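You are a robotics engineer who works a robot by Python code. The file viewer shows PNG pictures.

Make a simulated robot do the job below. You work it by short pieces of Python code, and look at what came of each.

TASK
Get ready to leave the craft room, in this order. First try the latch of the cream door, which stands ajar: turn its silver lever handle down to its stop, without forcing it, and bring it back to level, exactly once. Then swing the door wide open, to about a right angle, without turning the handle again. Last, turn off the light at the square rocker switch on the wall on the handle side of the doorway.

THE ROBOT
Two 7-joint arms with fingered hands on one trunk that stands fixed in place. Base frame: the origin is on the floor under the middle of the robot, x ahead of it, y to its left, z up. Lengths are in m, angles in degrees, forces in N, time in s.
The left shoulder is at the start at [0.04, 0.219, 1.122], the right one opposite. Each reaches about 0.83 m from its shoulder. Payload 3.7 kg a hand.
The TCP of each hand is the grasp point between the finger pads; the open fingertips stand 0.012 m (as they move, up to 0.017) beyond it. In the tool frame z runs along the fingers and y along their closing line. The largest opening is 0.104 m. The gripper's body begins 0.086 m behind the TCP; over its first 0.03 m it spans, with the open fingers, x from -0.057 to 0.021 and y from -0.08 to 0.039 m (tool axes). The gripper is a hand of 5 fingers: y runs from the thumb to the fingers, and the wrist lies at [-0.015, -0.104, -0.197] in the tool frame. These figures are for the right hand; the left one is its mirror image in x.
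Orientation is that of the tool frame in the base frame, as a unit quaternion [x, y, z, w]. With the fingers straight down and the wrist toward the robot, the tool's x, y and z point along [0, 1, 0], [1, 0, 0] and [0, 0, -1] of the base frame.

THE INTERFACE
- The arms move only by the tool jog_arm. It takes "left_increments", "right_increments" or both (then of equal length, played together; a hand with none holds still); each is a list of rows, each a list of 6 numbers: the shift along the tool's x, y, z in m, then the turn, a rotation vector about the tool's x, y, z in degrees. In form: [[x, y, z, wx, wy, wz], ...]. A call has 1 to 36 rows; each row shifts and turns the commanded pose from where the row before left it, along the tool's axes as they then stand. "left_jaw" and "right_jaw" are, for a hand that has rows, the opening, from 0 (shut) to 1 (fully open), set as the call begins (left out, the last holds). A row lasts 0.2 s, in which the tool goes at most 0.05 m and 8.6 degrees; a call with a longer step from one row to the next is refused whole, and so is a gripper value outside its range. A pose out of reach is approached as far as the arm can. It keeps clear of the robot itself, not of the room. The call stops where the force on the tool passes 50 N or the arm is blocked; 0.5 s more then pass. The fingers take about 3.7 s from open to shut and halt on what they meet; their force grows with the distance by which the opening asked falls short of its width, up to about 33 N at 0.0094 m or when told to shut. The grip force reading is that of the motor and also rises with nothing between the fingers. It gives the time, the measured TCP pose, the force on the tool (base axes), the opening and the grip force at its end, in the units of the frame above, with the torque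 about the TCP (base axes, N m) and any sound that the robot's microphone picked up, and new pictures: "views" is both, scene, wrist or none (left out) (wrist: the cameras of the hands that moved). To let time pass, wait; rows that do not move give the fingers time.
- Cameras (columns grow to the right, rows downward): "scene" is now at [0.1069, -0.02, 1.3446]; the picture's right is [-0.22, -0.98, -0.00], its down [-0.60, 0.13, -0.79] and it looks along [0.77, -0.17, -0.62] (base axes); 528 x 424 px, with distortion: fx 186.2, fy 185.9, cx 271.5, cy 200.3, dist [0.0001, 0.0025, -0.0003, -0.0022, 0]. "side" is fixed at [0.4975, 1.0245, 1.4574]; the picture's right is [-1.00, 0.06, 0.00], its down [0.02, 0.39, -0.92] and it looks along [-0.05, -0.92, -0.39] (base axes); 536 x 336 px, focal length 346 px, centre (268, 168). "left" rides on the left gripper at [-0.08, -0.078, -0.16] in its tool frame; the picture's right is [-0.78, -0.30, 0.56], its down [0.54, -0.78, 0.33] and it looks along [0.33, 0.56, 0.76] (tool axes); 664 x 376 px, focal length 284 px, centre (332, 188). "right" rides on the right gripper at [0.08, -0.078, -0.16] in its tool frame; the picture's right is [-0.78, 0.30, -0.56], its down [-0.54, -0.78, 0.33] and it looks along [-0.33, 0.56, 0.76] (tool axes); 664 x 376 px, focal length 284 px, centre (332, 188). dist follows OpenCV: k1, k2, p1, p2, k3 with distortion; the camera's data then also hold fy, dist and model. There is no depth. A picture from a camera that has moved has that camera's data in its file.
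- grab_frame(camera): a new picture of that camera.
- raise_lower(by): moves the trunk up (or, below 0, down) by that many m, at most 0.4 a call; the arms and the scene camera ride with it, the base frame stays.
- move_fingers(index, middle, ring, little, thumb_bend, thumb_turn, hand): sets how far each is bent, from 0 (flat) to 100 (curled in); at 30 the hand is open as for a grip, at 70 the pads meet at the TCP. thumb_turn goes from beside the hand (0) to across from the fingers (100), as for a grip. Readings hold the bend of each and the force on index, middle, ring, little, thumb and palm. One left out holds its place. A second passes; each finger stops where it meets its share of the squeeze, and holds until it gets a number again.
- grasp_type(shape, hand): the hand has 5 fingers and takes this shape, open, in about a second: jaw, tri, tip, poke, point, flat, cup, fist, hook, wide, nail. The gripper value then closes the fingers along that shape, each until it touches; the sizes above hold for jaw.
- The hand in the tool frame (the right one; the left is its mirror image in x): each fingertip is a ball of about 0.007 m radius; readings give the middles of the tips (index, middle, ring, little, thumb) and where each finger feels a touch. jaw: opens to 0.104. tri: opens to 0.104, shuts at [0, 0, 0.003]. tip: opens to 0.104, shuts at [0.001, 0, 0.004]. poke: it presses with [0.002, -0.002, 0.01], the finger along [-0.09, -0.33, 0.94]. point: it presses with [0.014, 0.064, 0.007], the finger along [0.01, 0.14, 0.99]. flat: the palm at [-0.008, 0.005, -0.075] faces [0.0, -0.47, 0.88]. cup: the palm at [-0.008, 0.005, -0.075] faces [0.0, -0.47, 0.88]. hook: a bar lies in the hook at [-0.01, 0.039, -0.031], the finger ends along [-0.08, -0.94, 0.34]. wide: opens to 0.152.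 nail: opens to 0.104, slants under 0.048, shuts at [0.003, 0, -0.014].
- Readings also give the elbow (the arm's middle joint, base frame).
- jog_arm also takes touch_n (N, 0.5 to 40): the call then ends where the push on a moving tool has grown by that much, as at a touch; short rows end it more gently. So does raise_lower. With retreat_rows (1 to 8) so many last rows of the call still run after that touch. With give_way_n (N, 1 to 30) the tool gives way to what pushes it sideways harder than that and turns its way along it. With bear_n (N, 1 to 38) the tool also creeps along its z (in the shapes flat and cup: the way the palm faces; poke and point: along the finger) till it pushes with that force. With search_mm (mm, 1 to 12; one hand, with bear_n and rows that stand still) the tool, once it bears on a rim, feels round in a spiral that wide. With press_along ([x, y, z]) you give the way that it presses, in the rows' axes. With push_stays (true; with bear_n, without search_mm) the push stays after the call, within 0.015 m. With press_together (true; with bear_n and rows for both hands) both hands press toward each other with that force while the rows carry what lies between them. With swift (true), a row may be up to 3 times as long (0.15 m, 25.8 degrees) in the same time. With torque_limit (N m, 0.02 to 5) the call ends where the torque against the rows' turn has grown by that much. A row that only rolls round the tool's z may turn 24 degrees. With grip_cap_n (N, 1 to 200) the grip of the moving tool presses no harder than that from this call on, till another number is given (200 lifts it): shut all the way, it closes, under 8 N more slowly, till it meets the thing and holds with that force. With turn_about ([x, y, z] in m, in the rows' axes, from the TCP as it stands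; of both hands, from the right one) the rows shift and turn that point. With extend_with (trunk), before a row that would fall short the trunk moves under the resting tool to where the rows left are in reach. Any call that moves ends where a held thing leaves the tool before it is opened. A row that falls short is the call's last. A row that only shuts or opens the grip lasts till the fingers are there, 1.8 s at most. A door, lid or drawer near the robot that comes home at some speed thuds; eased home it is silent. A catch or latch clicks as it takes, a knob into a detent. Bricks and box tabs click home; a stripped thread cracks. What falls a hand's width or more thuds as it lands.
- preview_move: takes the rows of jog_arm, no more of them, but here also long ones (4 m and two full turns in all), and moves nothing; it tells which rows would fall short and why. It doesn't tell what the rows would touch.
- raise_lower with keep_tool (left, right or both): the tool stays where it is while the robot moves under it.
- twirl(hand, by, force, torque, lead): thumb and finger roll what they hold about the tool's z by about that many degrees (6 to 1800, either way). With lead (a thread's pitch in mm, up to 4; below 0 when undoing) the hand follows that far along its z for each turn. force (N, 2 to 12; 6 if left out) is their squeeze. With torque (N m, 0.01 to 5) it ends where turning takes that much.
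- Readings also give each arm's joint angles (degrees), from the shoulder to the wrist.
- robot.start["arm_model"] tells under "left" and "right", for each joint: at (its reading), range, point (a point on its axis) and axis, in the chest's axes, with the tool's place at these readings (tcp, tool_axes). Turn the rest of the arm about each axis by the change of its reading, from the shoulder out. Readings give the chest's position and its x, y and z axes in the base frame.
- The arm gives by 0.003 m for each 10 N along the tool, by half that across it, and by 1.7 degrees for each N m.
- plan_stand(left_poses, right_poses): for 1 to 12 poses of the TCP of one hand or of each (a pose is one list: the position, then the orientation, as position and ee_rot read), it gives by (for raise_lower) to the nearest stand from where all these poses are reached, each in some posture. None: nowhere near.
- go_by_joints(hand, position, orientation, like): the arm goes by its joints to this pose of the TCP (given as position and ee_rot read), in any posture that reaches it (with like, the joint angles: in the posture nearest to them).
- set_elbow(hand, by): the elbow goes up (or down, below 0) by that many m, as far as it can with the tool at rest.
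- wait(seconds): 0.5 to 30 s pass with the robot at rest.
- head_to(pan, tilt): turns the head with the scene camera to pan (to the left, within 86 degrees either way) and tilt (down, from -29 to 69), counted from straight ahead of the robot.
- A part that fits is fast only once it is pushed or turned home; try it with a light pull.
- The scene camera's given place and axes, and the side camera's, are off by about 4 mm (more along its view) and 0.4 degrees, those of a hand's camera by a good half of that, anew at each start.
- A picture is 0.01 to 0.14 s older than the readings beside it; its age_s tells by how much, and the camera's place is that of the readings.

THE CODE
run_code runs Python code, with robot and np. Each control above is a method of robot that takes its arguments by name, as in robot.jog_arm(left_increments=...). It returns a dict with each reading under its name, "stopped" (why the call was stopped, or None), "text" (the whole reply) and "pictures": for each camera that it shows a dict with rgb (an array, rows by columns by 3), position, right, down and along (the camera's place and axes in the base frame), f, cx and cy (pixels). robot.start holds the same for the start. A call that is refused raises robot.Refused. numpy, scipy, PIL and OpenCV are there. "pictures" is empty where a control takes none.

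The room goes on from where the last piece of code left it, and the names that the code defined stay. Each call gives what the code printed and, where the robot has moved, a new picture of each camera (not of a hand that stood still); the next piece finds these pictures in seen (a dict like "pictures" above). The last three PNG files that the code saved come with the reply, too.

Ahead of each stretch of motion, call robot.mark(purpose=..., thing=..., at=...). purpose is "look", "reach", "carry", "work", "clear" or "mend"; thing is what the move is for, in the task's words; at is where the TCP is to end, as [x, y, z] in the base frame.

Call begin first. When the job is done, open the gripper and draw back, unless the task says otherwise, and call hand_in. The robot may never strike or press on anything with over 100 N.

Request:
begin()

```text
The code runs in /workdir/runs/start0.
t: 0.0
left_position: [0.4172, 0.0851, 1.3302]
left_ee_rot: [0.707, 0.707, 0.0, 0.0]
left_wrist_force: [-0.3, -0.2, 0.3]
left_ft_torque: [0.0, -0.02, -0.01]
left_grip_width: 0.1035
left_grip_force: 0.2
left_shape: jaw
left_bend: [30.0, 30.0, 30.0, 30.0, 30.0, 97.0]
left_finger forces: [0.1, 0.0, 0.0, 0.1, 0.0, 0.1]
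left_fingertips: [[-0.0053, 0.0583, 0.0032], [0.0113, 0.0583, 0.0035], [0.0283, 0.0601, -0.0001], [0.0421, 0.0573, -0.0187], [0.0004, -0.0594, 0.0019]]
left_joint angles: [134.1, 21.1, -69.9, 76.6, 91.5, -113.5, 57.0]
left_elbow: [0.2495, 0.3151, 1.3375]
right_position: [0.3627, -0.2248, 1.3503]
right_ee_rot: [0.708, 0.707, 0.001, -0.001]
right_wrist_force: [0.3, -0.3, -0.8]
right_ft_torque: [0.0, -0.02, 0.01]
right_grip_width: 0.1037
right_grip_force: 0.0
right_shape: jaw
right_bend: [30.0, 30.0, 30.0, 30.0, 30.0, 97.0]
right_finger forces: [0.0, 0.0, 0.1, 0.1, 0.1, 0.1]
right_fingertips: [[0.0053, 0.0585, 0.003], [-0.0109, 0.0589, 0.0038], [-0.0282, 0.0585, 0.0001], [-0.043, 0.0568, -0.0186], [0.0002, -0.0591, 0.0021]]
right_joint angles: [145.3, 42.1, -77.9, 84.4, -77.8, 115.2, -133.4]
right_elbow: [0.1785, -0.4135, 1.3281]
trunk travel left (down, up): [-0.359, 0.113]
chest position: [0.0014, -0.0009, 1.1202]
chest axes: [[1.0, 0.0, -0.0012], [0.0, 1.0, 0.0007], [0.0012, -0.0007, 1.0]]
head pan, tilt: [-12.5, 38.0]
at 0 s; pictures: scene, right, left, side
```

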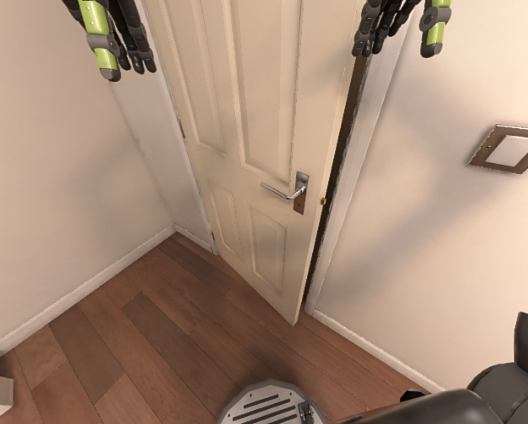

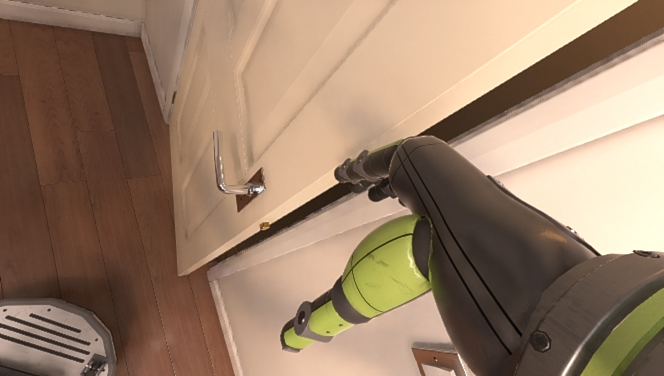

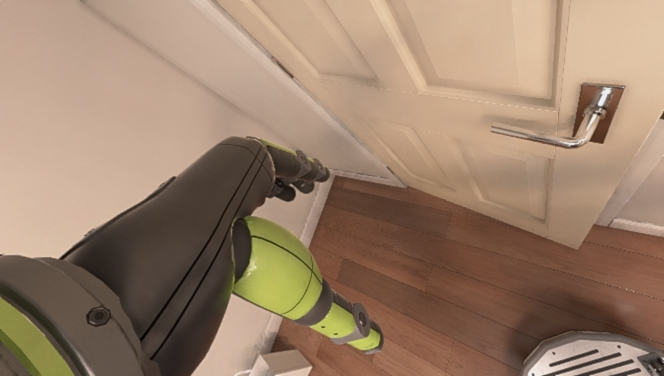

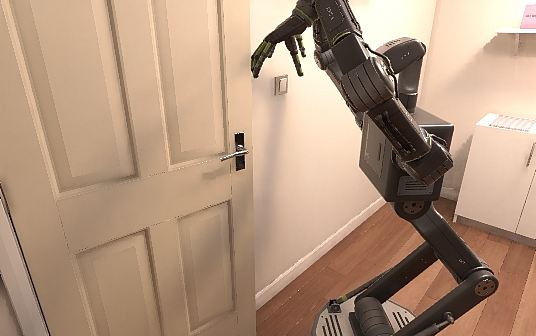

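```python
import numpy as np, cv2
from PIL import Image
S=robot.start
print(S.keys())
for k,p in S['pictures'].items():
    print(k,{a:(b if a!='rgb' else b.shape) for a,b in p.items()})
print(S['arm_model'])
def save(p,name,s=2,box=None):
    im=p['rgb'] if isinstance(p,dict) else p
    if box: im=im[box[1]:box[3],box[0]:box[2]]
    im=cv2.resize(im,None,fx=s,fy=s,interpolation=cv2.INTER_CUBIC)
    Image.fromarray(im).save(name)
P0=S['pictures']
save(P0['scene'],'scene.png',3);save(P0['side'],'side.png',3);save(P0['left'],'left.png',2.4)
```

```text
dict_keys(['stopped', 'text', 't', 'left_position', 'left_ee_rot', 'left_wrist_force', 'left_ft_torque', 'left_grip_width', 'left_grip_force', 'left_shape', 'left_bend', 'left_finger forces', 'left_fingertips', 'left_joint angles', 'left_elbow', 'right_position', 'right_ee_rot', 'right_wrist_force', 'right_ft_torque', 'right_grip_width', 'right_grip_force', 'right_shape', 'right_bend', 'right_finger forces', 'right_fingertips', 'right_joint angles', 'right_elbow', 'trunk travel left (down, up)', 'chest position', 'chest axes', 'head pan, tilt', 'pictures', 'arm_model'])
scene {'position': array([ 0.1069, -0.02  ,  1.3446]), 'right': array([-2.172e-01, -9.761e-01, -4.000e-04]), 'down': array([-0.6016,  0.1342, -0.7874]), 'along': array([ 0.7687, -0.1707, -0.6164]), 'f': 186.2, 'cx': 271.5, 'cy': 200.3, 'fy': 185.9, 'dist': array([ 0.0001,  0.0025, -0.0003, -0.0022,  0.    ]), 'model': 'radial', 'age_s': 0.054, 'rgb': (424, 528, 3)}
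right {'position': array([ 0.2848, -0.145 ,  1.5121]), 'right': array([ 0.2947, -0.7778,  0.5552]), 'down': array([-0.7779, -0.5327, -0.3332]), 'along': array([ 0.555 , -0.3338, -0.7621]), 'f': 284.0, 'cx': 332.0, 'cy': 188.0, 'age_s': 0.035, 'rgb': (376, 664, 3)}
left {'position': array([0.3416, 0.0058, 1.4897]), 'right': array([-0.2956, -0.7758, -0.5574]), 'down': array([-0.7776,  0.5343, -0.3314]), 'along': array([ 0.5549,  0.3355, -0.7613]), 'f': 284.0, 'cx': 332.0, 'cy': 188.0, 'age_s': 0.048, 'rgb': (376, 664, 3)}
side {'position': array([0.4975, 1.0245, 1.4574]), 'right': array([-0.9984,  0.0562,  0.    ]), 'down': array([ 0.022 ,  0.3916, -0.9199]), 'along': array([-0.0517, -0.9184, -0.3923]), 'f': 346.5, 'cx': 268.0, 'cy': 168.0, 'age_s': 0.035, 'rgb': (336, 536, 3)}
{'left': {'at': [134.13, 21.08, -69.95, 76.6, 91.54, -113.48, 57.03], 'range': [[-66.0, 170.0], [-23.0, 147.0], [-147.0, 147.0], [2.0, 144.0], [-164.0, 164.0], [-115.0, 115.0], [-172.0, 172.0]], 'point': [[0.0386, 0.1514, 0.0005], [0.0386, 0.2199, 0.0005], [0.1023, 0.2542, 0.0624], [0.2509, 0.3166, 0.2164], [0.2787, 0.2556, 0.2849], [0.3102, 0.1026, 0.4082], [0.3433, 0.1025, 0.3643]], 'axis': [[0.0, -1.0, 0.0007], [-0.6972, 0.0005, 0.7169], [-0.6689, -0.3601, -0.6503], [0.7433, -0.3204, -0.5872], [-0.1581, 0.7689, -0.6196], [-0.6697, -0.5446, -0.5049], [-0.6026, 0.0011, 0.7981]], 'slides': [False, False, False, False, False, False, False], 'tcp': [0.4148, 0.0873, 0.2111], 'tool_axes': [[0.0004, 1.0, -0.001], [1.0, -0.0004, 0.0009], [0.0009, -0.001, -1.0]]}, 'right': {'at': [145.32, 42.07, -77.9, 84.35, -77.78, 115.16, -133.43], 'range': [[-66.0, 170.0], [-23.0, 147.0], [-147.0, 147.0], [2.0, 144.0], [-164.0, 164.0], [-115.0, 115.0], [-172.0, 172.0]], 'point': [[0.0386, -0.1498, 0.0007], [0.0386, -0.2183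, 0.0008], [0.0787, -0.2821, 0.059], [0.1764, -0.4162, 0.2079], [0.2069, -0.3694, 0.2858], [0.2547, -0.2386, 0.428], [0.2879, -0.2386, 0.3842]], 'axis': [[0.0, -1.0, 0.0007], [0.8231, -0.0004, -0.568], [0.4216, -0.6696, 0.6115], [-0.8845, -0.1553, 0.4399], [0.2401, 0.6569, 0.7147], [-0.5782, 0.6882, -0.4384], [0.6037, -0.0006, -0.7972]], 'slides': [False, False, False, False, False, False, False], 'tcp': [0.3596, -0.2237, 0.2311], 'tool_axes': [[0.0011, 1.0, 0.0001], [1.0, -0.0011, 0.0024], [0.0024, 0.0001, -1.0]]}}
at 0 s; pictures: scene.png, side.png, left.png
```

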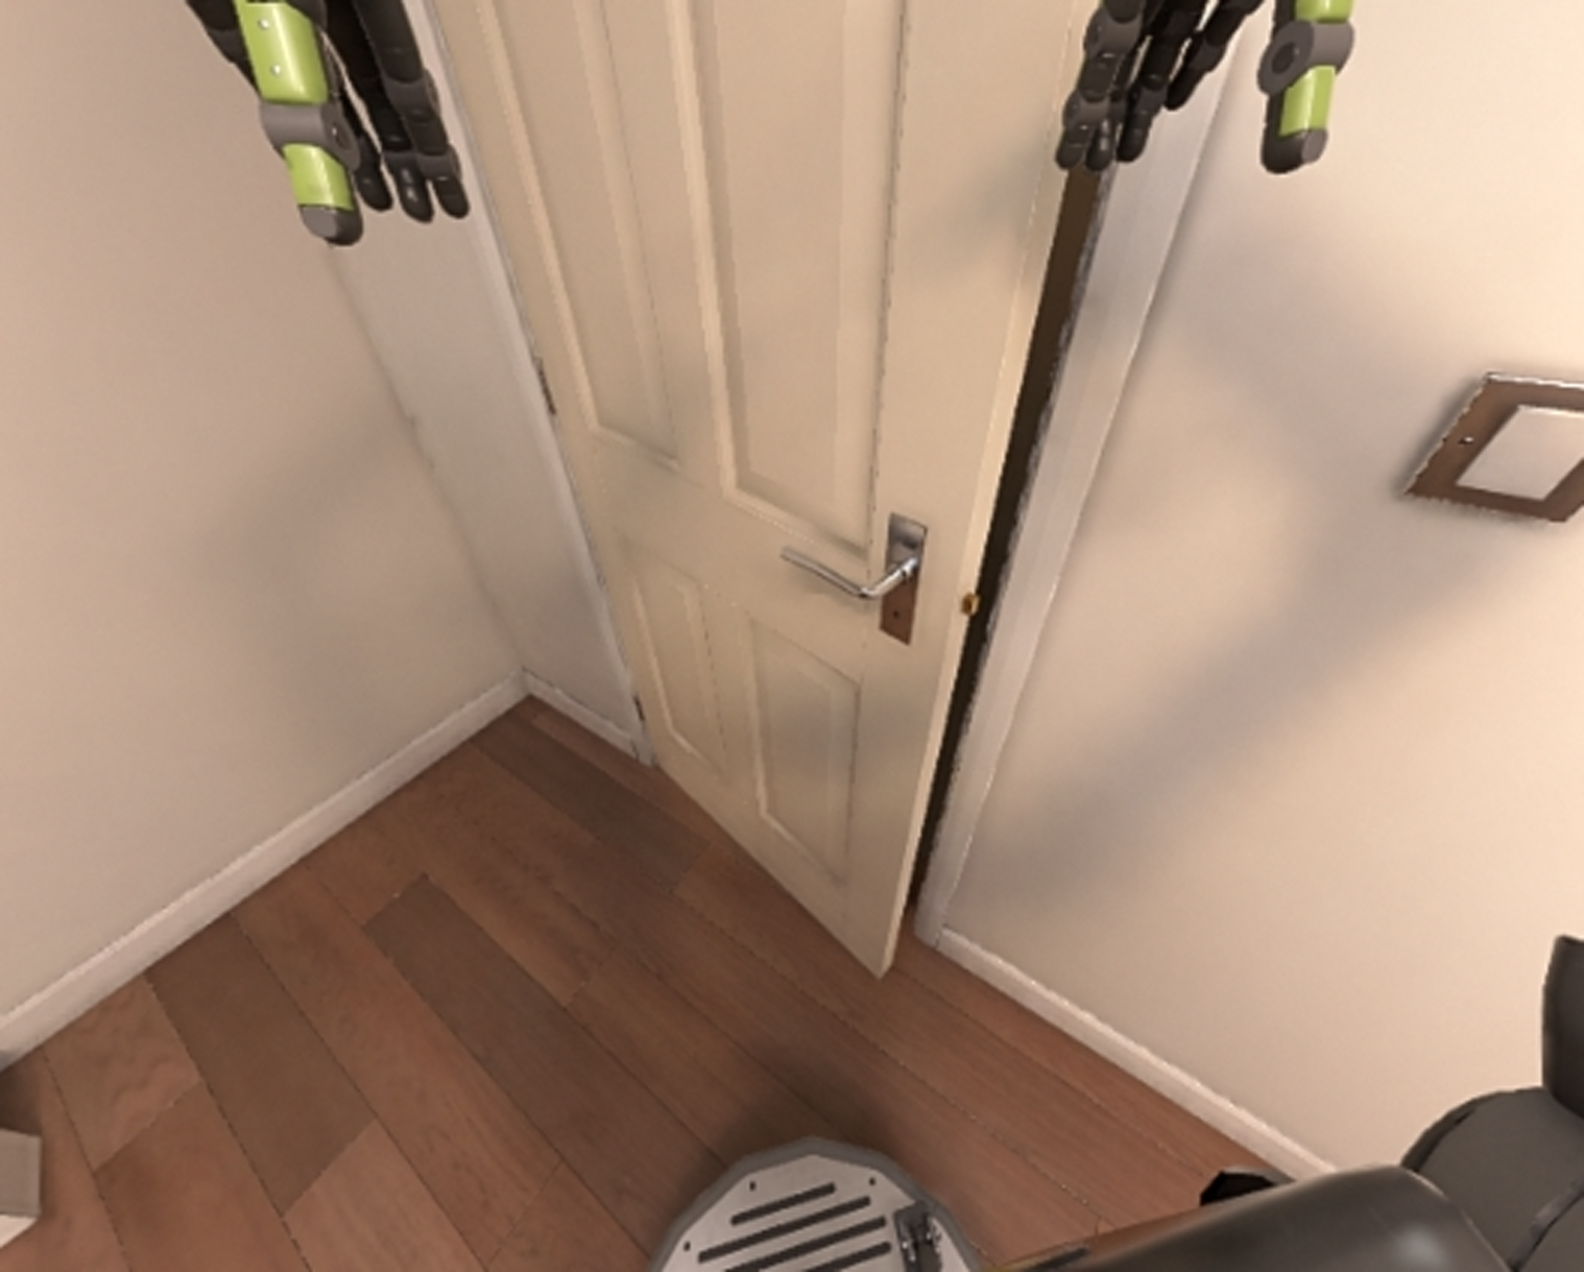

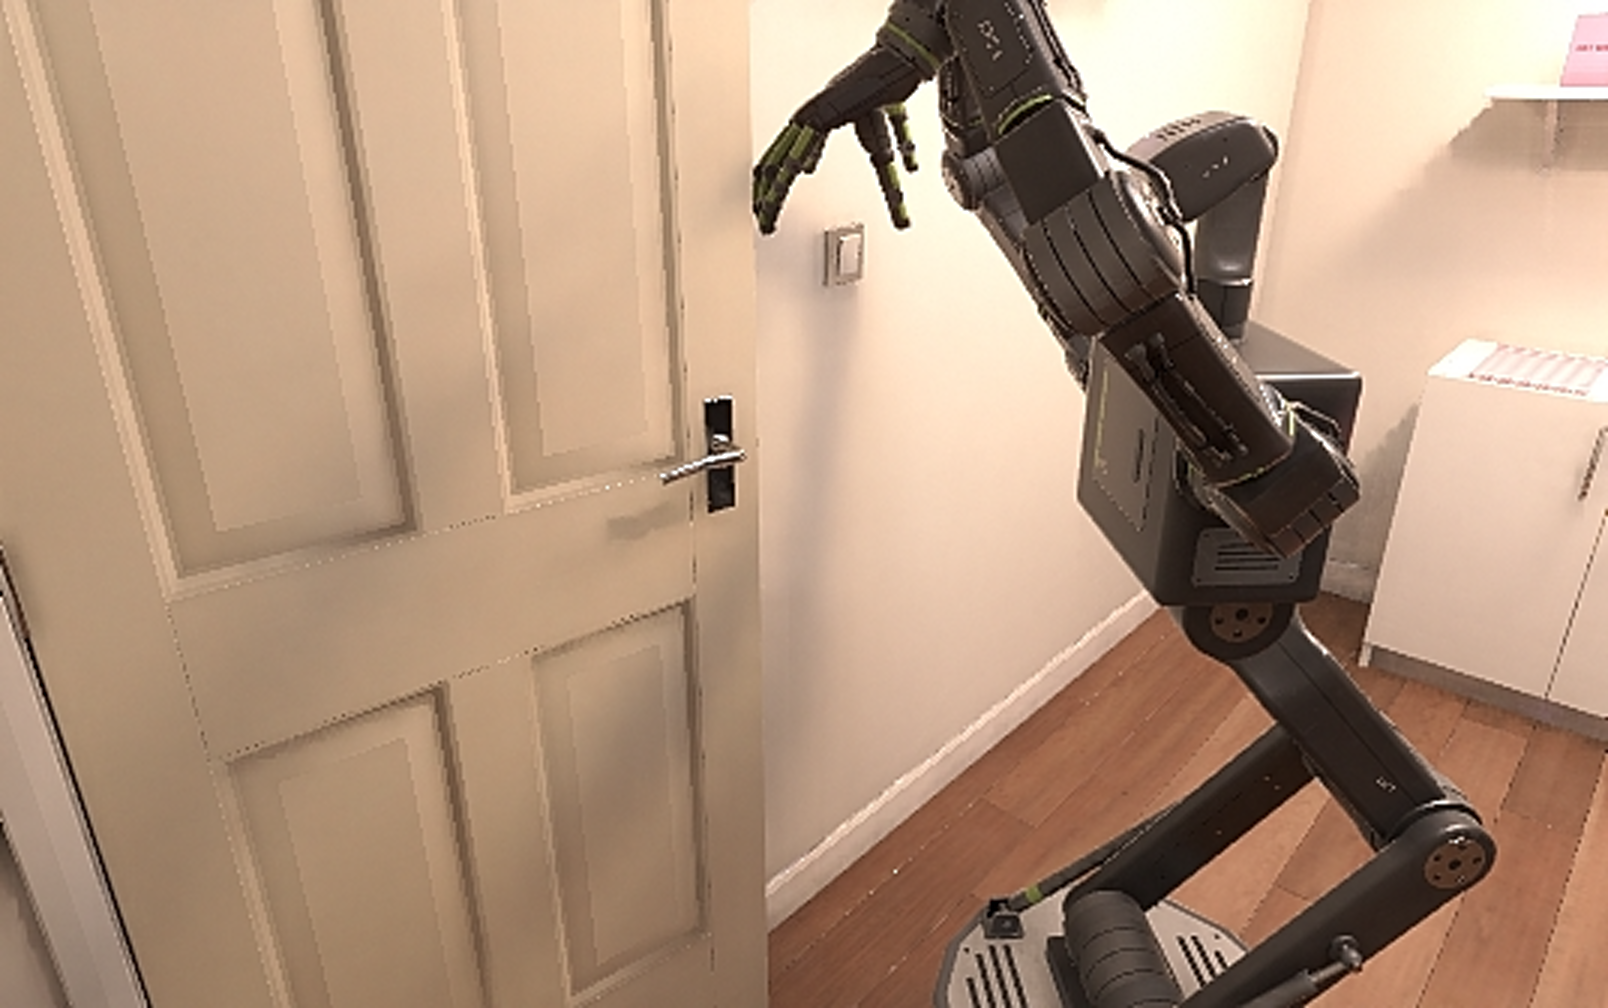

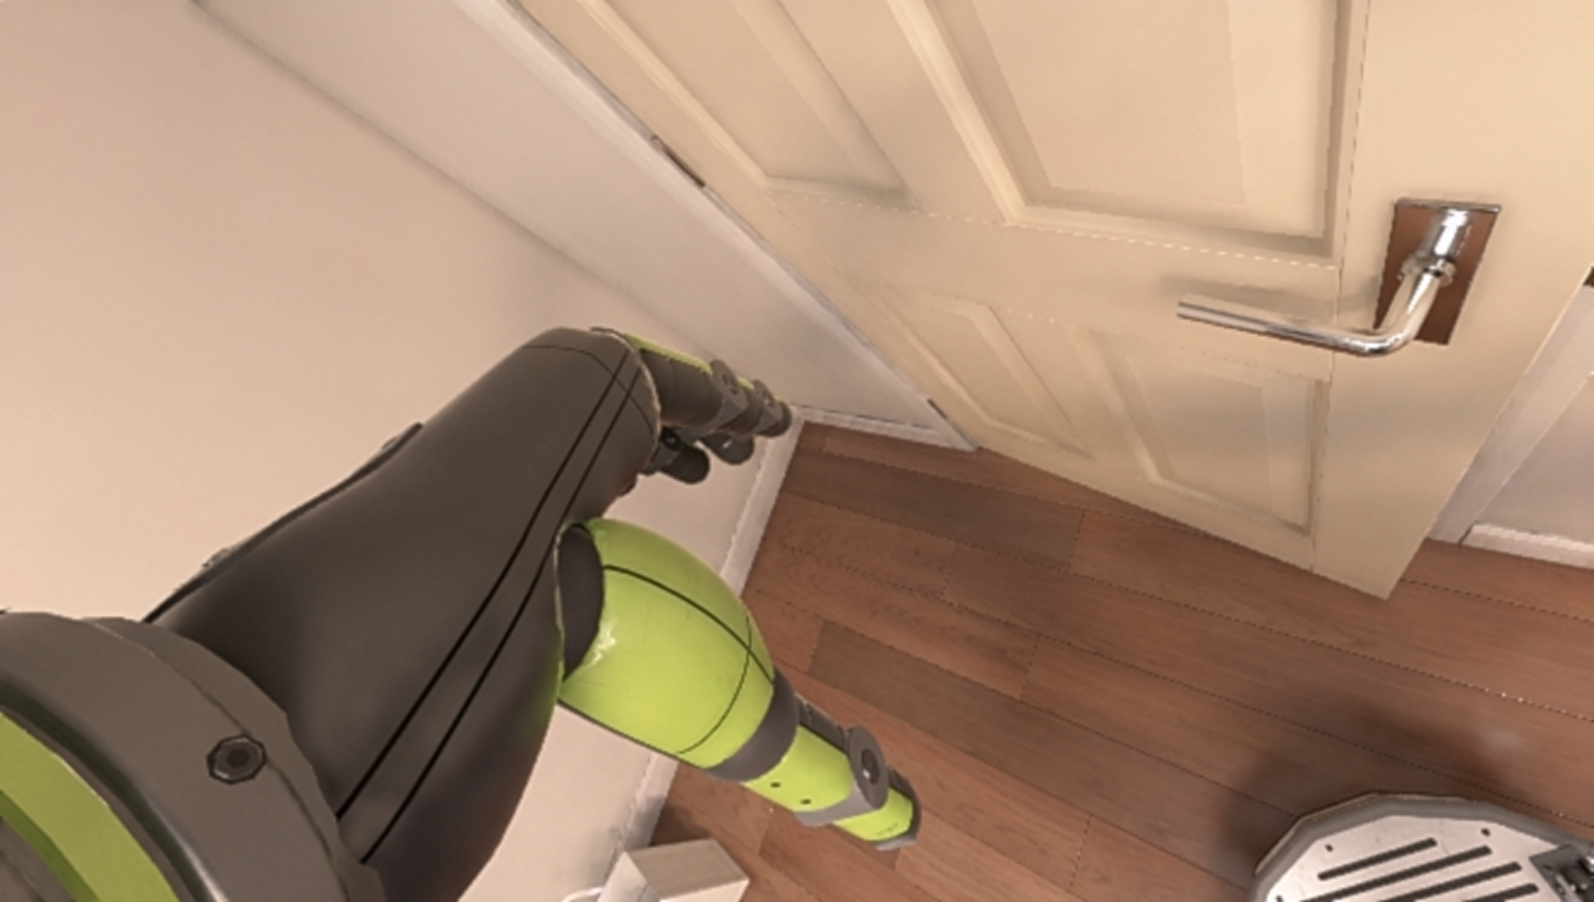

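```python
def crop(p,box,s,step=10):
    im=p['rgb'][box[1]:box[3],box[0]:box[2]]
    im=cv2.resize(im,None,fx=s,fy=s,interpolation=cv2.INTER_CUBIC).copy()
    for x in range((box[0]//step+1)*step,box[2],step):
        X=int((x-box[0]+0.5)*s); cv2.line(im,(X,0),(X,8),(0,0,255),1); cv2.putText(im,str(x),(X-12,20),0,0.35,(0,0,255),1)
    for y in range((box[1]//step+1)*step,box[3],step):
        Y=int((y-box[1]+0.5)*s); cv2.line(im,(0,Y),(8,Y),(0,0,255),1); cv2.putText(im,str(y),(10,Y+4),0,0.35,(0,0,255),1)
    for x in range((box[0]//step+1)*step,box[2],step):
        for y in range((box[1]//step+1)*step,box[3],step):
            cv2.circle(im,(int((x-box[0]+0.5)*s),int((y-box[1]+0.5)*s)),1,(0,120,255),-1)
    return im
a=crop(P0['scene'],(250,160,340,225),10); b=crop(P0['side'],(190,120,280,185),10)
Image.fromarray(np.vstack([a,b])).save('a.png')
Image.fromarray(crop(P0['left'],(480,70,640,165),8)).save('b.png')
Image.fromarray(crop(P0['right'],(190,115,300,245),8)).save('c.png')
```

```text
at 0 s; pictures: a.png, b.png, c.png
```

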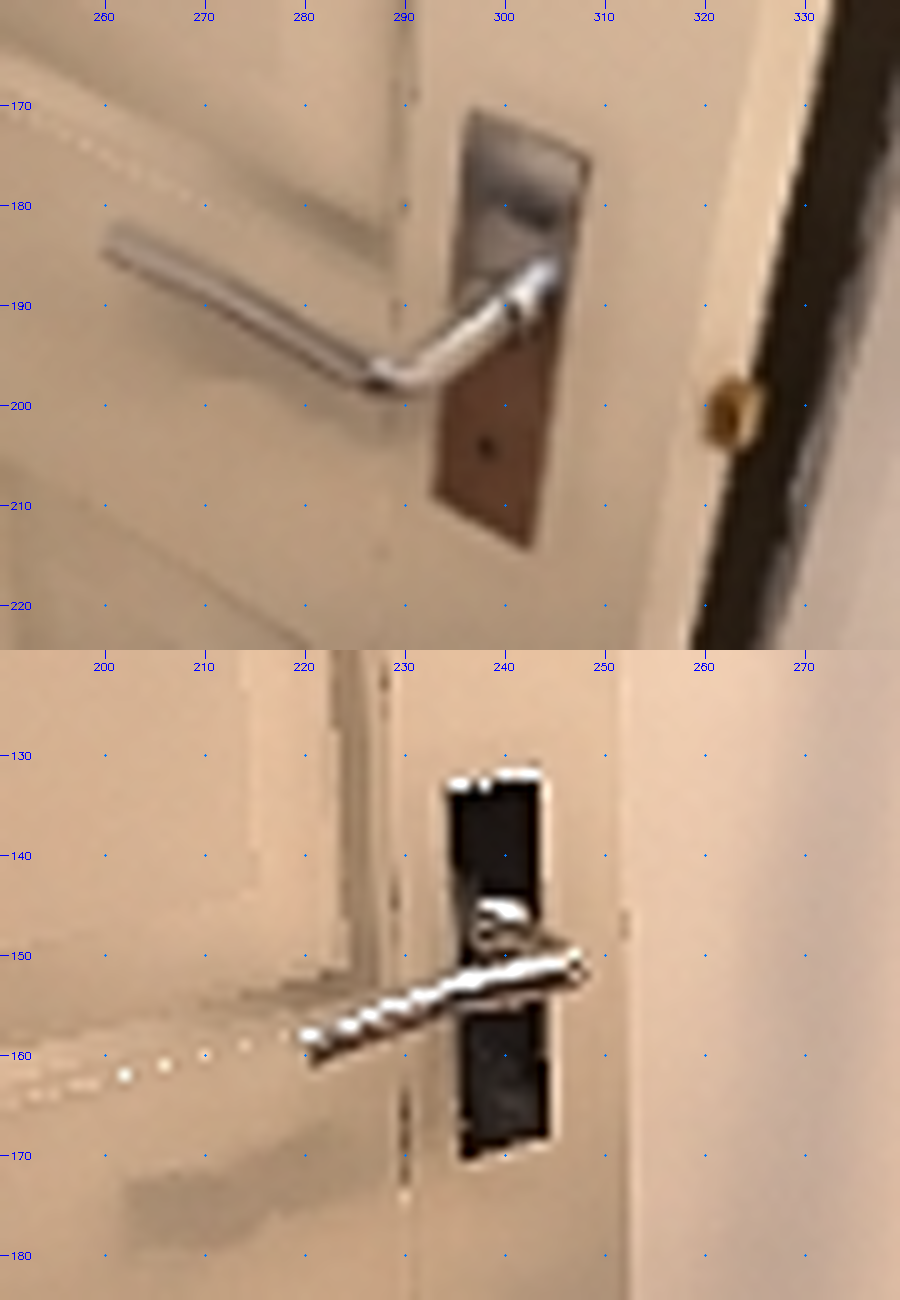

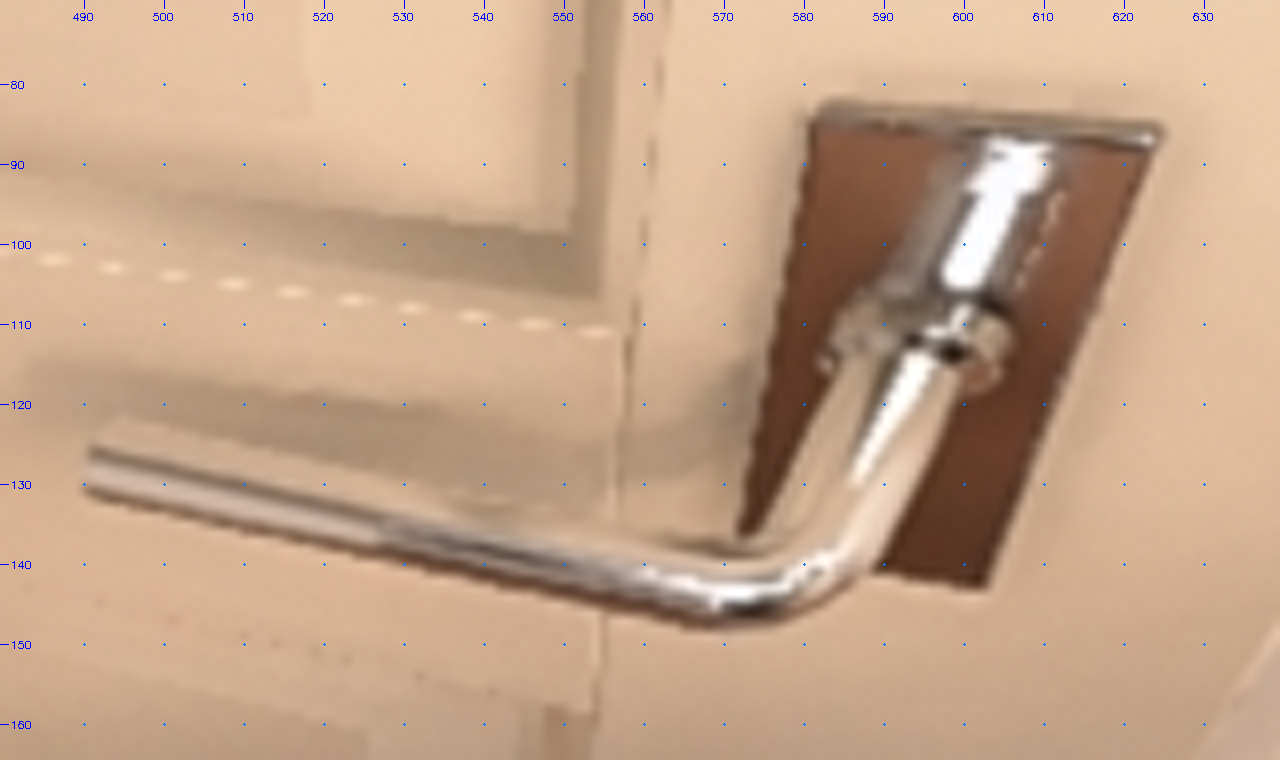

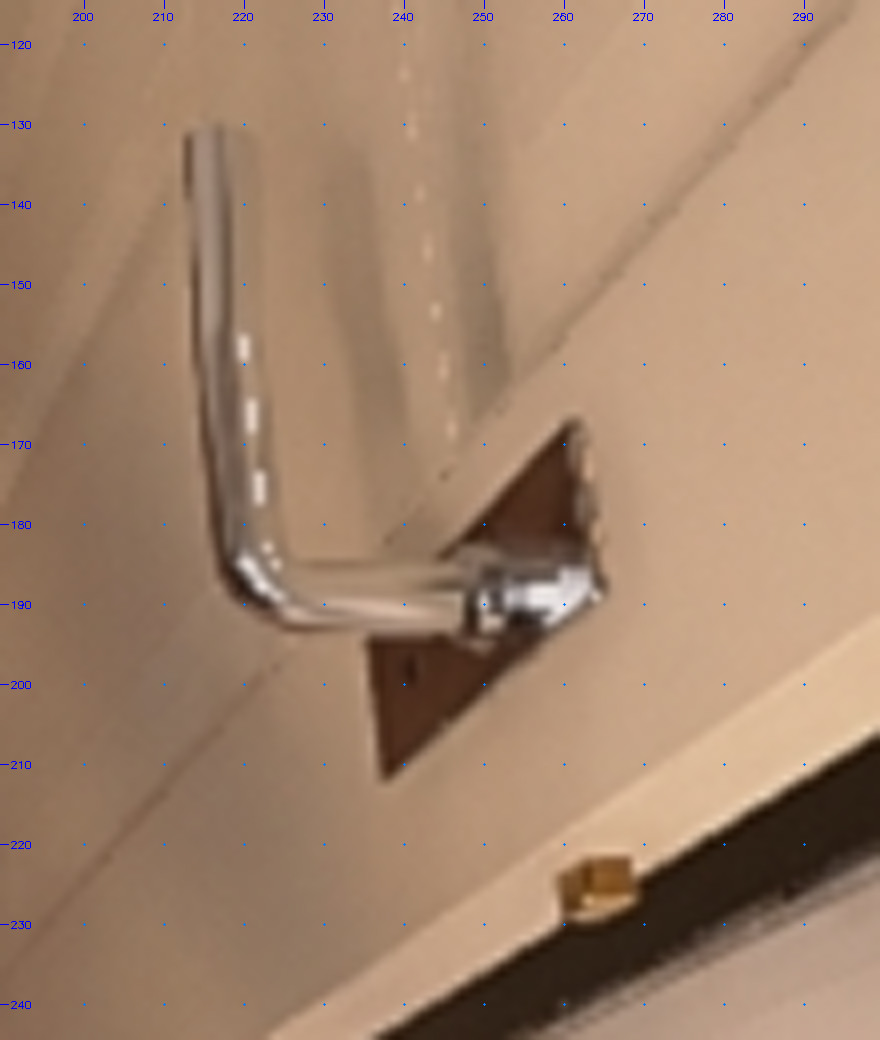

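```python
def ray(p,u,v):
    if 'dist' in p:
        K=np.array([[p['f'],0,p['cx']],[0,p['fy'],p['cy']],[0,0,1]])
        x,y=cv2.undistortPoints(np.array([[[u+.5,v+.5]]],float),K,np.array(p['dist']))[0,0]
    else: x,y=(u+.5-p['cx'])/p['f'],(v+.5-p['cy'])/p['f']
    d=x*np.array(p['right'])+y*np.array(p['down'])+np.array(p['along'])
    return np.array(p['position']),d/np.linalg.norm(d)
def proj(p,X):
    d=np.array(X)-p['position']; c=np.array([d@p['right'],d@p['down'],d@p['along']])
    if 'dist' in p:
        K=np.array([[p['f'],0,p['cx']],[0,p['fy'],p['cy']],[0,0,1]])
        return cv2.projectPoints(c[None],np.zeros(3),np.zeros(3),K,np.array(p['dist']))[0][0,0]-.5
    return np.array([p['cx']+p['f']*c[0]/c[2]-.5,p['cy']+p['f']*c[1]/c[2]-.5])
def tri(obs,verbose=True,name=''):
    A=np.zeros((3,3));b=np.zeros(3)
    for p,u,v in obs:
        o,d=ray(p,u,v);M=np.eye(3)-np.outer(d,d);A+=M;b+=M@o
    X=np.linalg.solve(A,b)
    if verbose: print(name,X.round(4),[ (proj(p,X)-[u,v]).round(1).tolist() for p,u,v in obs])
    return X
def onz(p,u,v,z=0):
    o,d=ray(p,u,v);return o+d*(z-o[2])/d[2]
sc,sd,L,R_=P0['scene'],P0['side'],P0['left'],P0['right']
tip=tri([(sc,260.5,183.5),(sd,220.3,159),(L,491,126.5),(R_,216.8,130.5)],name='tip')
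pTL=tri([(sc,296.5,170.7),(sd,234.3,133.5),(L,581,84.5),(R_,261,167)],name='plate TL')
pTR=tri([(sc,308.3,175.8),(sd,243.5,132.3),(L,624,87.5),(R_,264,189.5)],name='plate TR')
pBR=tri([(sc,302.5,214.5),(sd,244.5,168),(L,603,143),(R_,237.5,212)],name='plate BR')
pBL=tri([(sc,292.8,209),(sd,235.6,170.6),(L,571.5,138)],name='plate BL')
hub=tri([(sc,300.5,190.5),(sd,240,147.5),(L,593.5,114),(R_,248.5,189.3)],name='hub')
bend=tri([(sc,289,197),(sd,246,151.5),(L,578,141.5),(R_,223,187.5)],name='bend')
latch=tri([(sc,322.7,201),(R_,264,225.5)],name='latch')
print('door bottom corner',tri([(sc,880/3-.33,978/3-.33),(L,1387/2.4-.3,598/2.4-.3),(R_,179,276)]))
print('hinge bottom',tri([(sc,657/3-.33,765/3-.33),(L,980/2.4-.3,447/2.4-.3)]))
print('hinge mid',tri([(sc,546/3-.33,387/3-.33),(L,678/2.4-.3,161/2.4-.3),(sd,12/3,595/3)]))
print('hinge low',tri([(sc,639/3-.33,708/3-.33),(L,937/2.4-.3,408/2.4-.3),(R_,174,97)]))
for n,(u,v) in dict(corner=(530,695),wl=(0,1075),w1=(640,760),w2=(940,950),w3=(1290,1180),fr=(915,935),db=(880,978),dh=(657,765)).items(): print(n,onz(sc,u/3-.33,v/3-.33).round(3))
```

```text
tip [ 0.6015 -0.0961  1.0176] [[0.2, 0.6], [-1.1, -0.8], [1.1, 0.4], [-1.4, 0.0]]
plate TL [ 0.552  -0.1937  1.0774] [[-0.2, 1.2], [-0.5, -0.6], [2.2, -1.3], [-0.9, -0.7]]
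plate TR [ 0.5193 -0.2176  1.0751] [[-0.1, 1.6], [-0.6, -0.9], [2.0, -0.6], [-0.7, -0.9]]
plate BR [ 0.519  -0.2165  0.9301] [[-0.1, 1.3], [-0.5, -0.6], [1.1, -0.5], [-0.4, -0.8]]
plate BL [ 0.5523 -0.1924  0.9305] [[-0.5, 1.2], [-0.4, -0.7], [0.5, -0.8]]
hub [ 0.5326 -0.2027  1.0192] [[-0.9, 1.2], [-0.3, -0.5], [2.8, -1.4], [-0.1, -0.6]]
bend [ 0.5101 -0.1627  1.018 ] [[0.0, 1.2], [-0.3, -0.6], [0.1, -0.4], [-0.1, -0.7]]
latch [ 0.4917 -0.2629  1.0042] [[0.5, 0.1], [-0.3, -0.7]]
 [ 0.4853 -0.244   0.0339] [[0.2, 0.7], [1.5, -0.3], [-0.5, -1.5]]
door bottom corner [ 0.48529128 -0.24400342  0.03387881]
 [1.0979 0.1986 0.0551] [[-0.3, 0.1], [0.3, -0.2]]
hinge bottom [1.09793496 0.19860178 0.05511335]
 [1.1248 0.2084 1.0479] [[-0.3, 1.1], [1.1, 0.8], [-1.9, -2.8]]
hinge mid [1.12481557 0.20842919 1.04790381]
 [1.1157 0.2048 0.2664] [[0.0, 0.3], [0.8, -0.1], [-0.3, -1.2]]
hinge low [1.11567017 0.20479568 0.26635268]
corner [1.501 0.602 0.   ]
wl [0.717 1.381 0.   ]
w1 [1.168 0.253 0.   ]
w2 [ 0.521 -0.393  0.   ]
w3 [ 0.07  -0.831  0.   ]
fr [ 0.561 -0.35   0.   ]
db [ 0.499 -0.249  0.   ]
dh [1.14  0.206 0.   ]
at 0 s; pictures: none, as the robot has not moved
```

```python
def pad(ims,ax=1):
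    h=max(i.shape[1-ax] for i in ims)
    out=[]
    for i in ims:
        pw=[(0,0),(0,0),(0,0)];pw[1-ax]=(0,h-i.shape[1-ax]);pw[ax]=(0,6);out.append(np.pad(i,pw))
    return np.concatenate(out,ax)
r1=pad([crop(sc,(165,110,200,150),10),crop(L,(262,46,304,86),10),crop(sd,(0,175,30,225),8)])
r2=pad([crop(sc,(197,222,232,262),10),crop(L,(376,155,418,195),10),crop(R_,(158,85,193,130),9)])
Image.fromarray(pad([r1,r2],0)).save('a.png')
Image.fromarray(pad([pad([crop(sc,(460,115,528,182),10),crop(sd,(265,65,300,105),16)]),crop(R_,(400,335,480,376),12)],0)).save('b.png')
save(R_,'c.png',2.4)
```

```text
at 0 s; pictures: a.png, b.png, c.png
```

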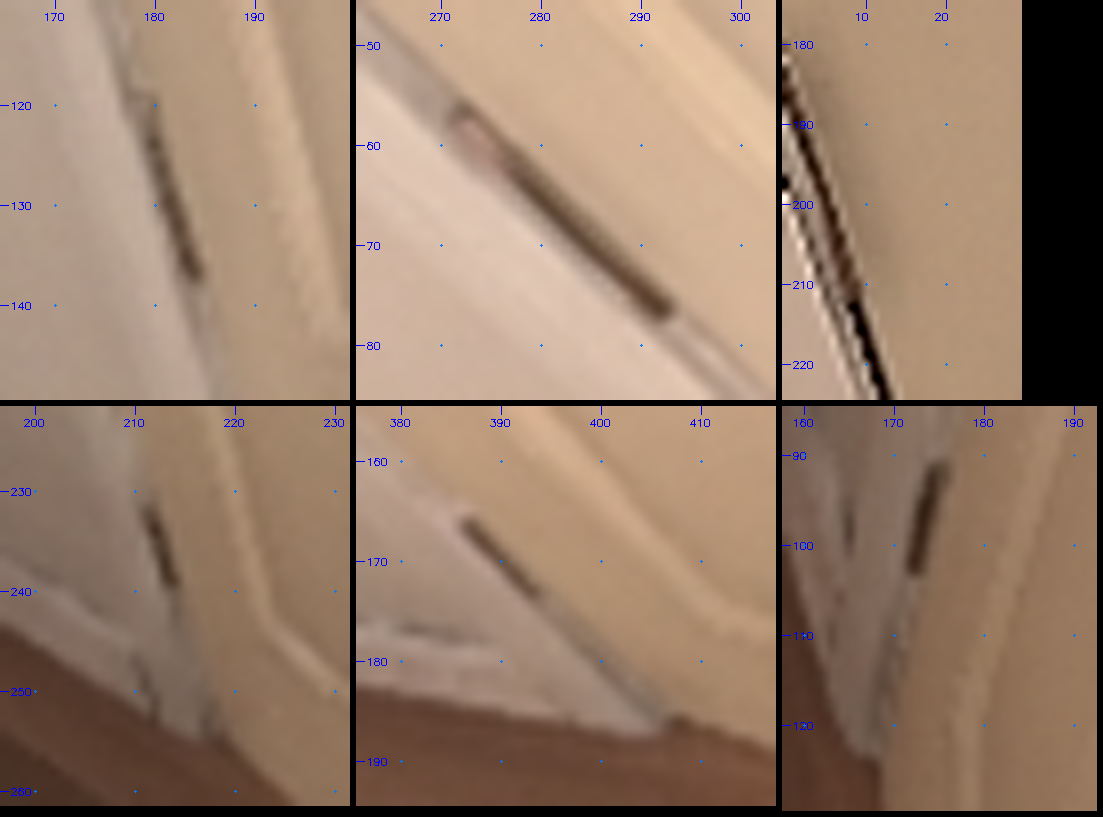

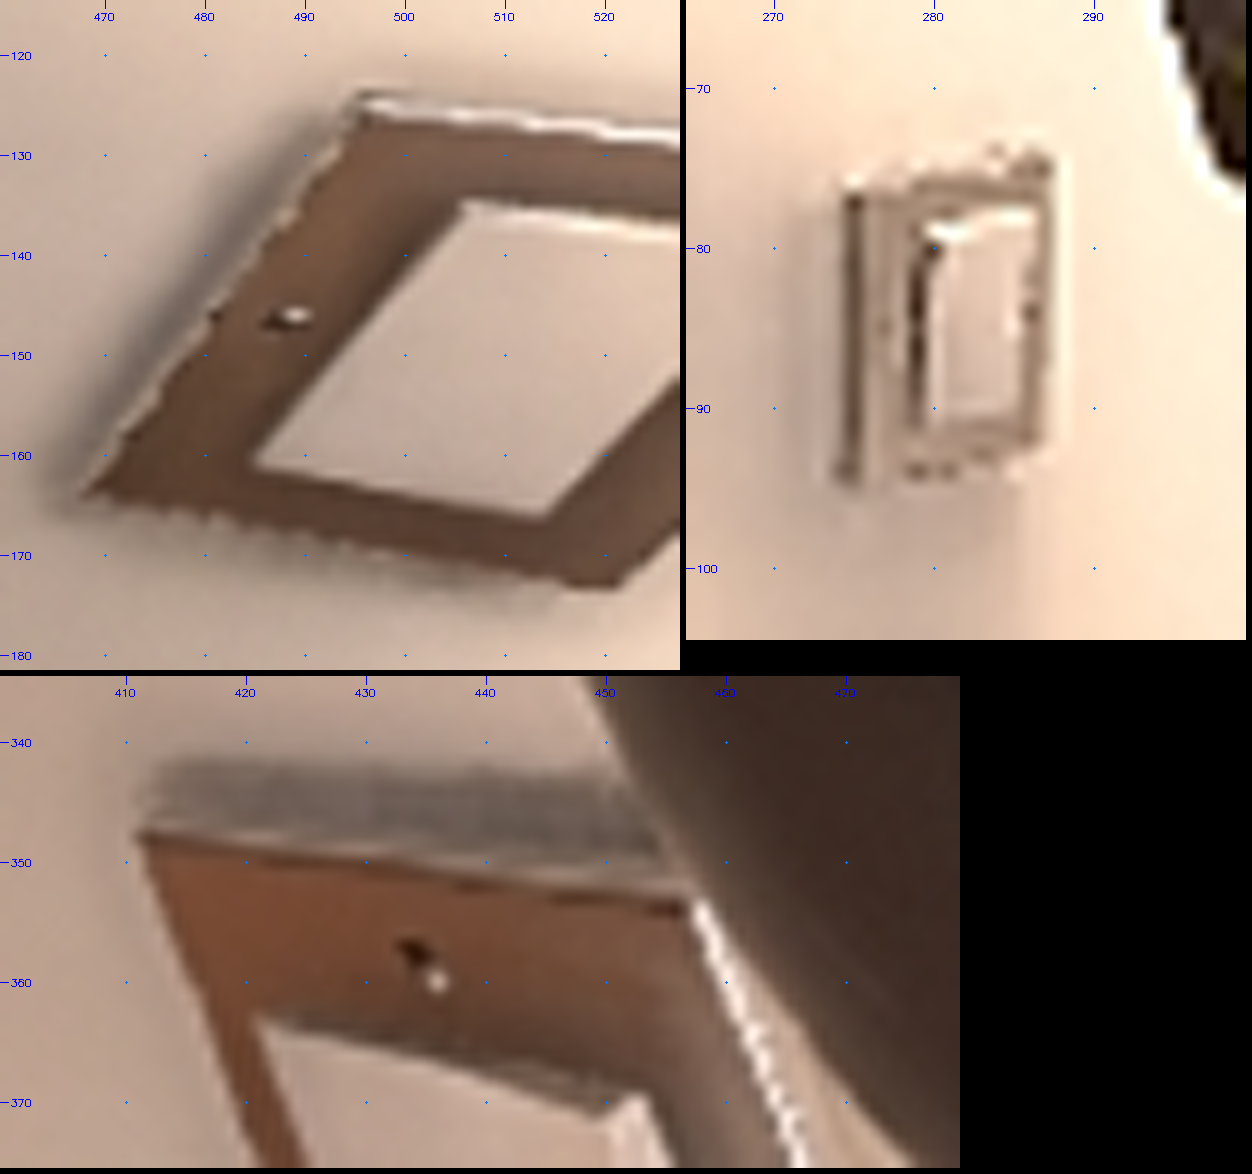

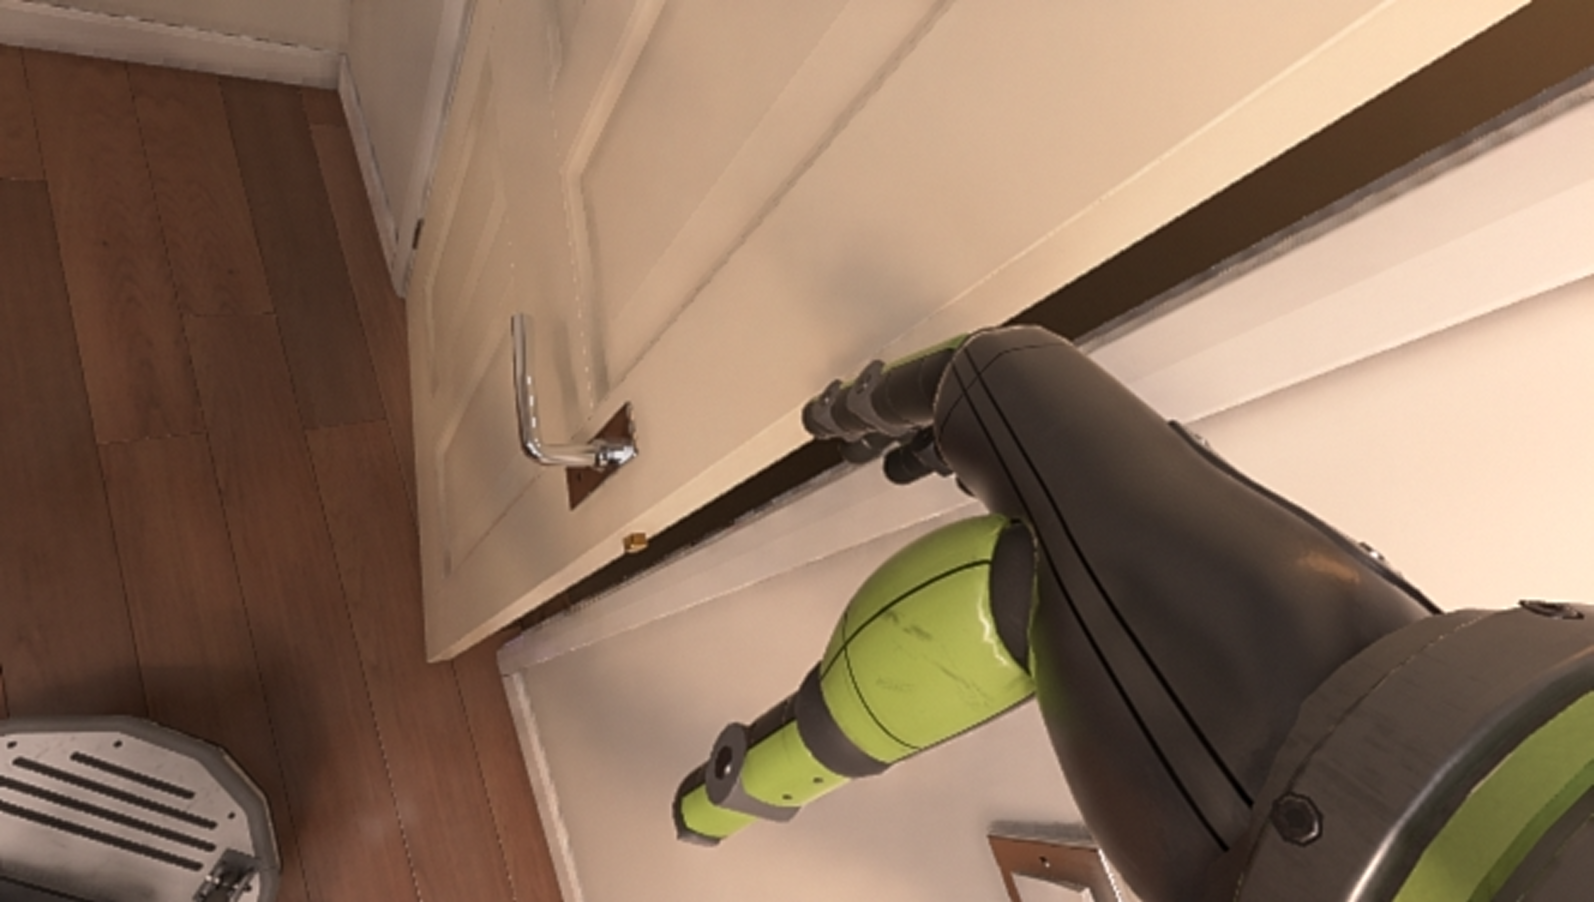

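```python
from scipy.optimize import least_squares
from scipy.spatial.transform import Rotation as Rot, Slerp
def s3(u,v): return (u/3-.33,v/3-.33)
def s24(u,v): return (u/2.4-.29,v/2.4-.29)
OBS={
'tip':dict(scene=(260.5,183.5),side=(220.3,159),left=(491,126.3),right=(217,130.5)),
'pTL':dict(scene=(296.5,170.7),side=(234.3,133.5),left=(581,84.5),right=(260.7,167)),
'pTR':dict(scene=(308.3,175.8),side=(243.5,132.3),left=(624,87.5),right=(263.7,189.5)),
'pBR':dict(scene=(302.5,214.5),side=(244.5,168),left=(603,143),right=(237.5,212)),
'pBL':dict(scene=(292.8,209),side=(235.6,170.6),left=(571.5,138.5)),
'hub':dict(scene=(300.2,190.5),side=(240,147.5),left=(593.5,114.5),right=(248.3,189.3)),
'latch':dict(scene=(322.7,201),right=(264,225.5)),
'db':dict(scene=s3(880,978),left=s24(1387,598),right=s24(428,662)),
'h1t':dict(scene=(178.7,119),left=(271.8,56.8)),
'h1b':dict(scene=(183.8,137.6),left=(292.5,77.3),side=(8,211.5)),
'h2t':dict(scene=(211.3,231.6),left=(386.3,165.8),right=(174.6,91)),
'h2b':dict(scene=(213.7,239.6),left=(393.7,173.5),right=(172,103.3)),
'dh':dict(scene=(218.7,254.7),left=(407,185.5),right=(168.8,123.7)),
'corner':dict(scene=s3(530,695),left=s24(803,421),right=s24(338,91)),
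'frame':dict(scene=s3(915,935),left=s24(1428,538),right=s24(497,650)),
'sTL':dict(scene=(495,126.3),side=(275.7,77),right=(456.5,354.3)),
'sBL':dict(scene=(468,164),side=(275.3,95),right=(411,348)),
'sBR':dict(scene=(521,173.5),side=(286.7,92.3)),
'rBL':dict(scene=(484.7,160.8),side=(279.3,91.3),right=(420.7,363)),
'rTL':dict(scene=(505.5,135.8),side=(280.3,79.7),right=(450,371.5)),
'rBR':dict(scene=(514,166.2),side=(285.3,90)),
}
names=list(OBS); cams=['scene','side','left','right']
def adj(p,d):
    q=dict(p); Rm=Rot.from_rotvec(d[3:]).as_matrix(); q['position']=p['position']+d[:3]
    for k in('right','down','along'): q[k]=Rm@p[k]
    return q
X0=np.array([tri([(P0[c],*uv) for c,uv in OBS[n].items()],False) for n in names])
def res(x):
    C={c:adj(P0[c],x[6*i:6*i+6]) for i,c in enumerate(cams)}
    X=dict(zip(names,x[24:].reshape(-1,3)));r=[]
    for i,c in enumerate(cams):
        k=1 if i<2 else .6
        r+=list(x[6*i:6*i+3]/(.004*k))+list(x[6*i+3:6*i+6]/np.radians(.3*k))
    for n in names:
        for c,uv in OBS[n].items(): r+=list((proj(C[c],X[n])-uv)/.5)
    for n in('h1t','h2t','h2b'): r+=list((X[n]-X['h1b'])[:2]/.001)
    r+=list((X['pTL']-X['pBL'])[:2]/.0005)+list((X['pTR']-X['pBR'])[:2]/.0005)+list((X['sTL']-X['sBL'])[:2]/.0005)
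    r+=[X['corner'][2]/.002,X['frame'][2]/.002,(X['db'][2]-.01)/.004,(X['dh'][2]-X['db'][2])/.001]
    return np.array(r)
sol=least_squares(res,np.r_[np.zeros(24),X0.ravel()],loss='soft_l1')
XX=dict(zip(names,sol.x[24:].reshape(-1,3)))
CAMD={c:sol.x[6*i:6*i+6] for i,c in enumerate(cams)}
for c in cams: print(c,CAMD[c][:3].round(4),np.degrees(CAMD[c][3:]).round(2))
for n in names: print(n,XX[n].round(4),[(proj(adj(P0[c],CAMD[c]),XX[n])-uv).round(1).tolist() for c,uv in OBS[n].items()])
d=XX['dh']-XX['db'];print('door dir',np.degrees(np.arctan2(d[1],d[0])),np.linalg.norm(d))
d=XX['h1b']-XX['sTL'];print('wall dir',np.degrees(np.arctan2(d[1],d[0])))
scA=adj(sc,CAMD['scene'])
for n,(u,v) in dict(corner=(530,695),wl=(0,1075),w2=(945,952),w3=(1290,1180)).items(): print(n,onz(scA,*s3(u,v)).round(3))
print('base', tri([(scA,*s3(872,1181)),(adj(L,CAMD['left']),*s24(1486,832)),(adj(R_,CAMD['right']),*s24(232,815))],False), onz(scA,*s3(810,1137),0.1),onz(scA,*s3(740,1160),0.1))
```

```text
scene [-0.0017  0.0019  0.0002] [-0.    0.17 -0.13]
side [0.0012 0.0006 0.001 ] [-0.14 -0.01  0.03]
left [-0.     -0.0022 -0.0001] [-0.1  -0.04  0.03]
right [ 0.0002  0.0008 -0.0005] [-0.02 -0.16  0.06]
tip [ 0.6033 -0.0978  1.0187] [[0.6, -0.9], [-1.0, -0.2], [-0.2, 0.2], [-0.1, 0.6]]
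pTL [ 0.552  -0.1937  1.0786] [[-0.2, -0.1], [0.1, 0.2], [0.2, -0.1], [-0.3, -0.0]]
pTR [ 0.5193 -0.2177  1.0771] [[-0.0, 0.1], [-0.1, -0.3], [0.0, 0.3], [0.1, -0.3]]
pBR [ 0.5193 -0.2175  0.9313] [[0.2, -0.1], [-0.1, 0.0], [-0.0, 0.1], [0.2, 0.1]]
pBL [ 0.5519 -0.1938  0.9308] [[-0.1, 0.2], [0.3, 0.2], [-0.2, -0.4]]
hub [ 0.5325 -0.2018  1.0203] [[-0.9, 0.1], [0.2, 0.4], [0.2, -0.3], [-0.1, -0.1]]
latch [ 0.4952 -0.2647  0.998 ] [[0.1, 0.0], [-0.0, -0.0]]
db [ 0.4891 -0.247   0.0098] [[0.1, 0.1], [-0.1, 0.3], [0.3, -0.0]]
h1t [1.1257 0.2073 1.0945] [[-0.2, 0.1], [-0.2, 0.2]]
h1b [1.1256 0.2078 1.0042] [[0.1, 0.1], [0.0, -0.1], [0.0, -0.0]]
h2t [1.1255 0.2079 0.2982] [[0.0, -0.1], [0.1, 0.7], [0.5, -0.2]]
h2b [1.1255 0.2079 0.2024] [[0.0, 0.3], [0.2, 0.2], [0.3, -0.5]]
dh [1.1277 0.2038 0.0098] [[-0.1, -0.2], [0.4, -0.1], [-0.2, -0.1]]
corner [ 1.4996e+00  6.0020e-01 -2.0000e-04] [[-0.1, -0.5], [0.6, -0.1], [-0.2, -0.1]]
frame [ 5.509e-01 -3.526e-01  3.000e-04] [[0.6, 0.4], [-1.2, -0.5], [-0.0, 2.4]]
sTL [ 0.3761 -0.5324  1.2316] [[0.4, 0.1], [-0.1, -0.3], [-0.2, -0.4]]
sBL [ 0.3762 -0.5324  1.1502] [[-0.2, -0.1], [0.1, 0.2], [0.1, 0.2]]
sBR [ 0.3185 -0.5936  1.1503] [[0.0, -0.1], [0.0, 0.1]]
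rBL [ 0.3587 -0.5406  1.1655] [[-0.5, -0.1], [-0.1, 0.1], [0.1, 0.4]]
rTL [ 0.3544 -0.537   1.2197] [[0.1, 0.2], [0.1, -0.5], [-0.0, -0.2]]
rBR [ 0.3274 -0.5738  1.1648] [[0.0, -0.0], [0.0, 0.1]]
door dir 35.21152467295627 0.7817130053949197
wall dir 44.64557761619665
corner [1.492 0.598 0.   ]
wl [0.713 1.38  0.   ]
w2 [ 0.508 -0.401  0.   ]
w3 [ 0.062 -0.83   0.   ]
base [ 0.19414139 -0.12203633  0.24436302] [ 0.27522974 -0.05191164  0.1       ] [0.27416521 0.06150971 0.1       ]
at 0 s; pictures: none, as the robot has not moved
```

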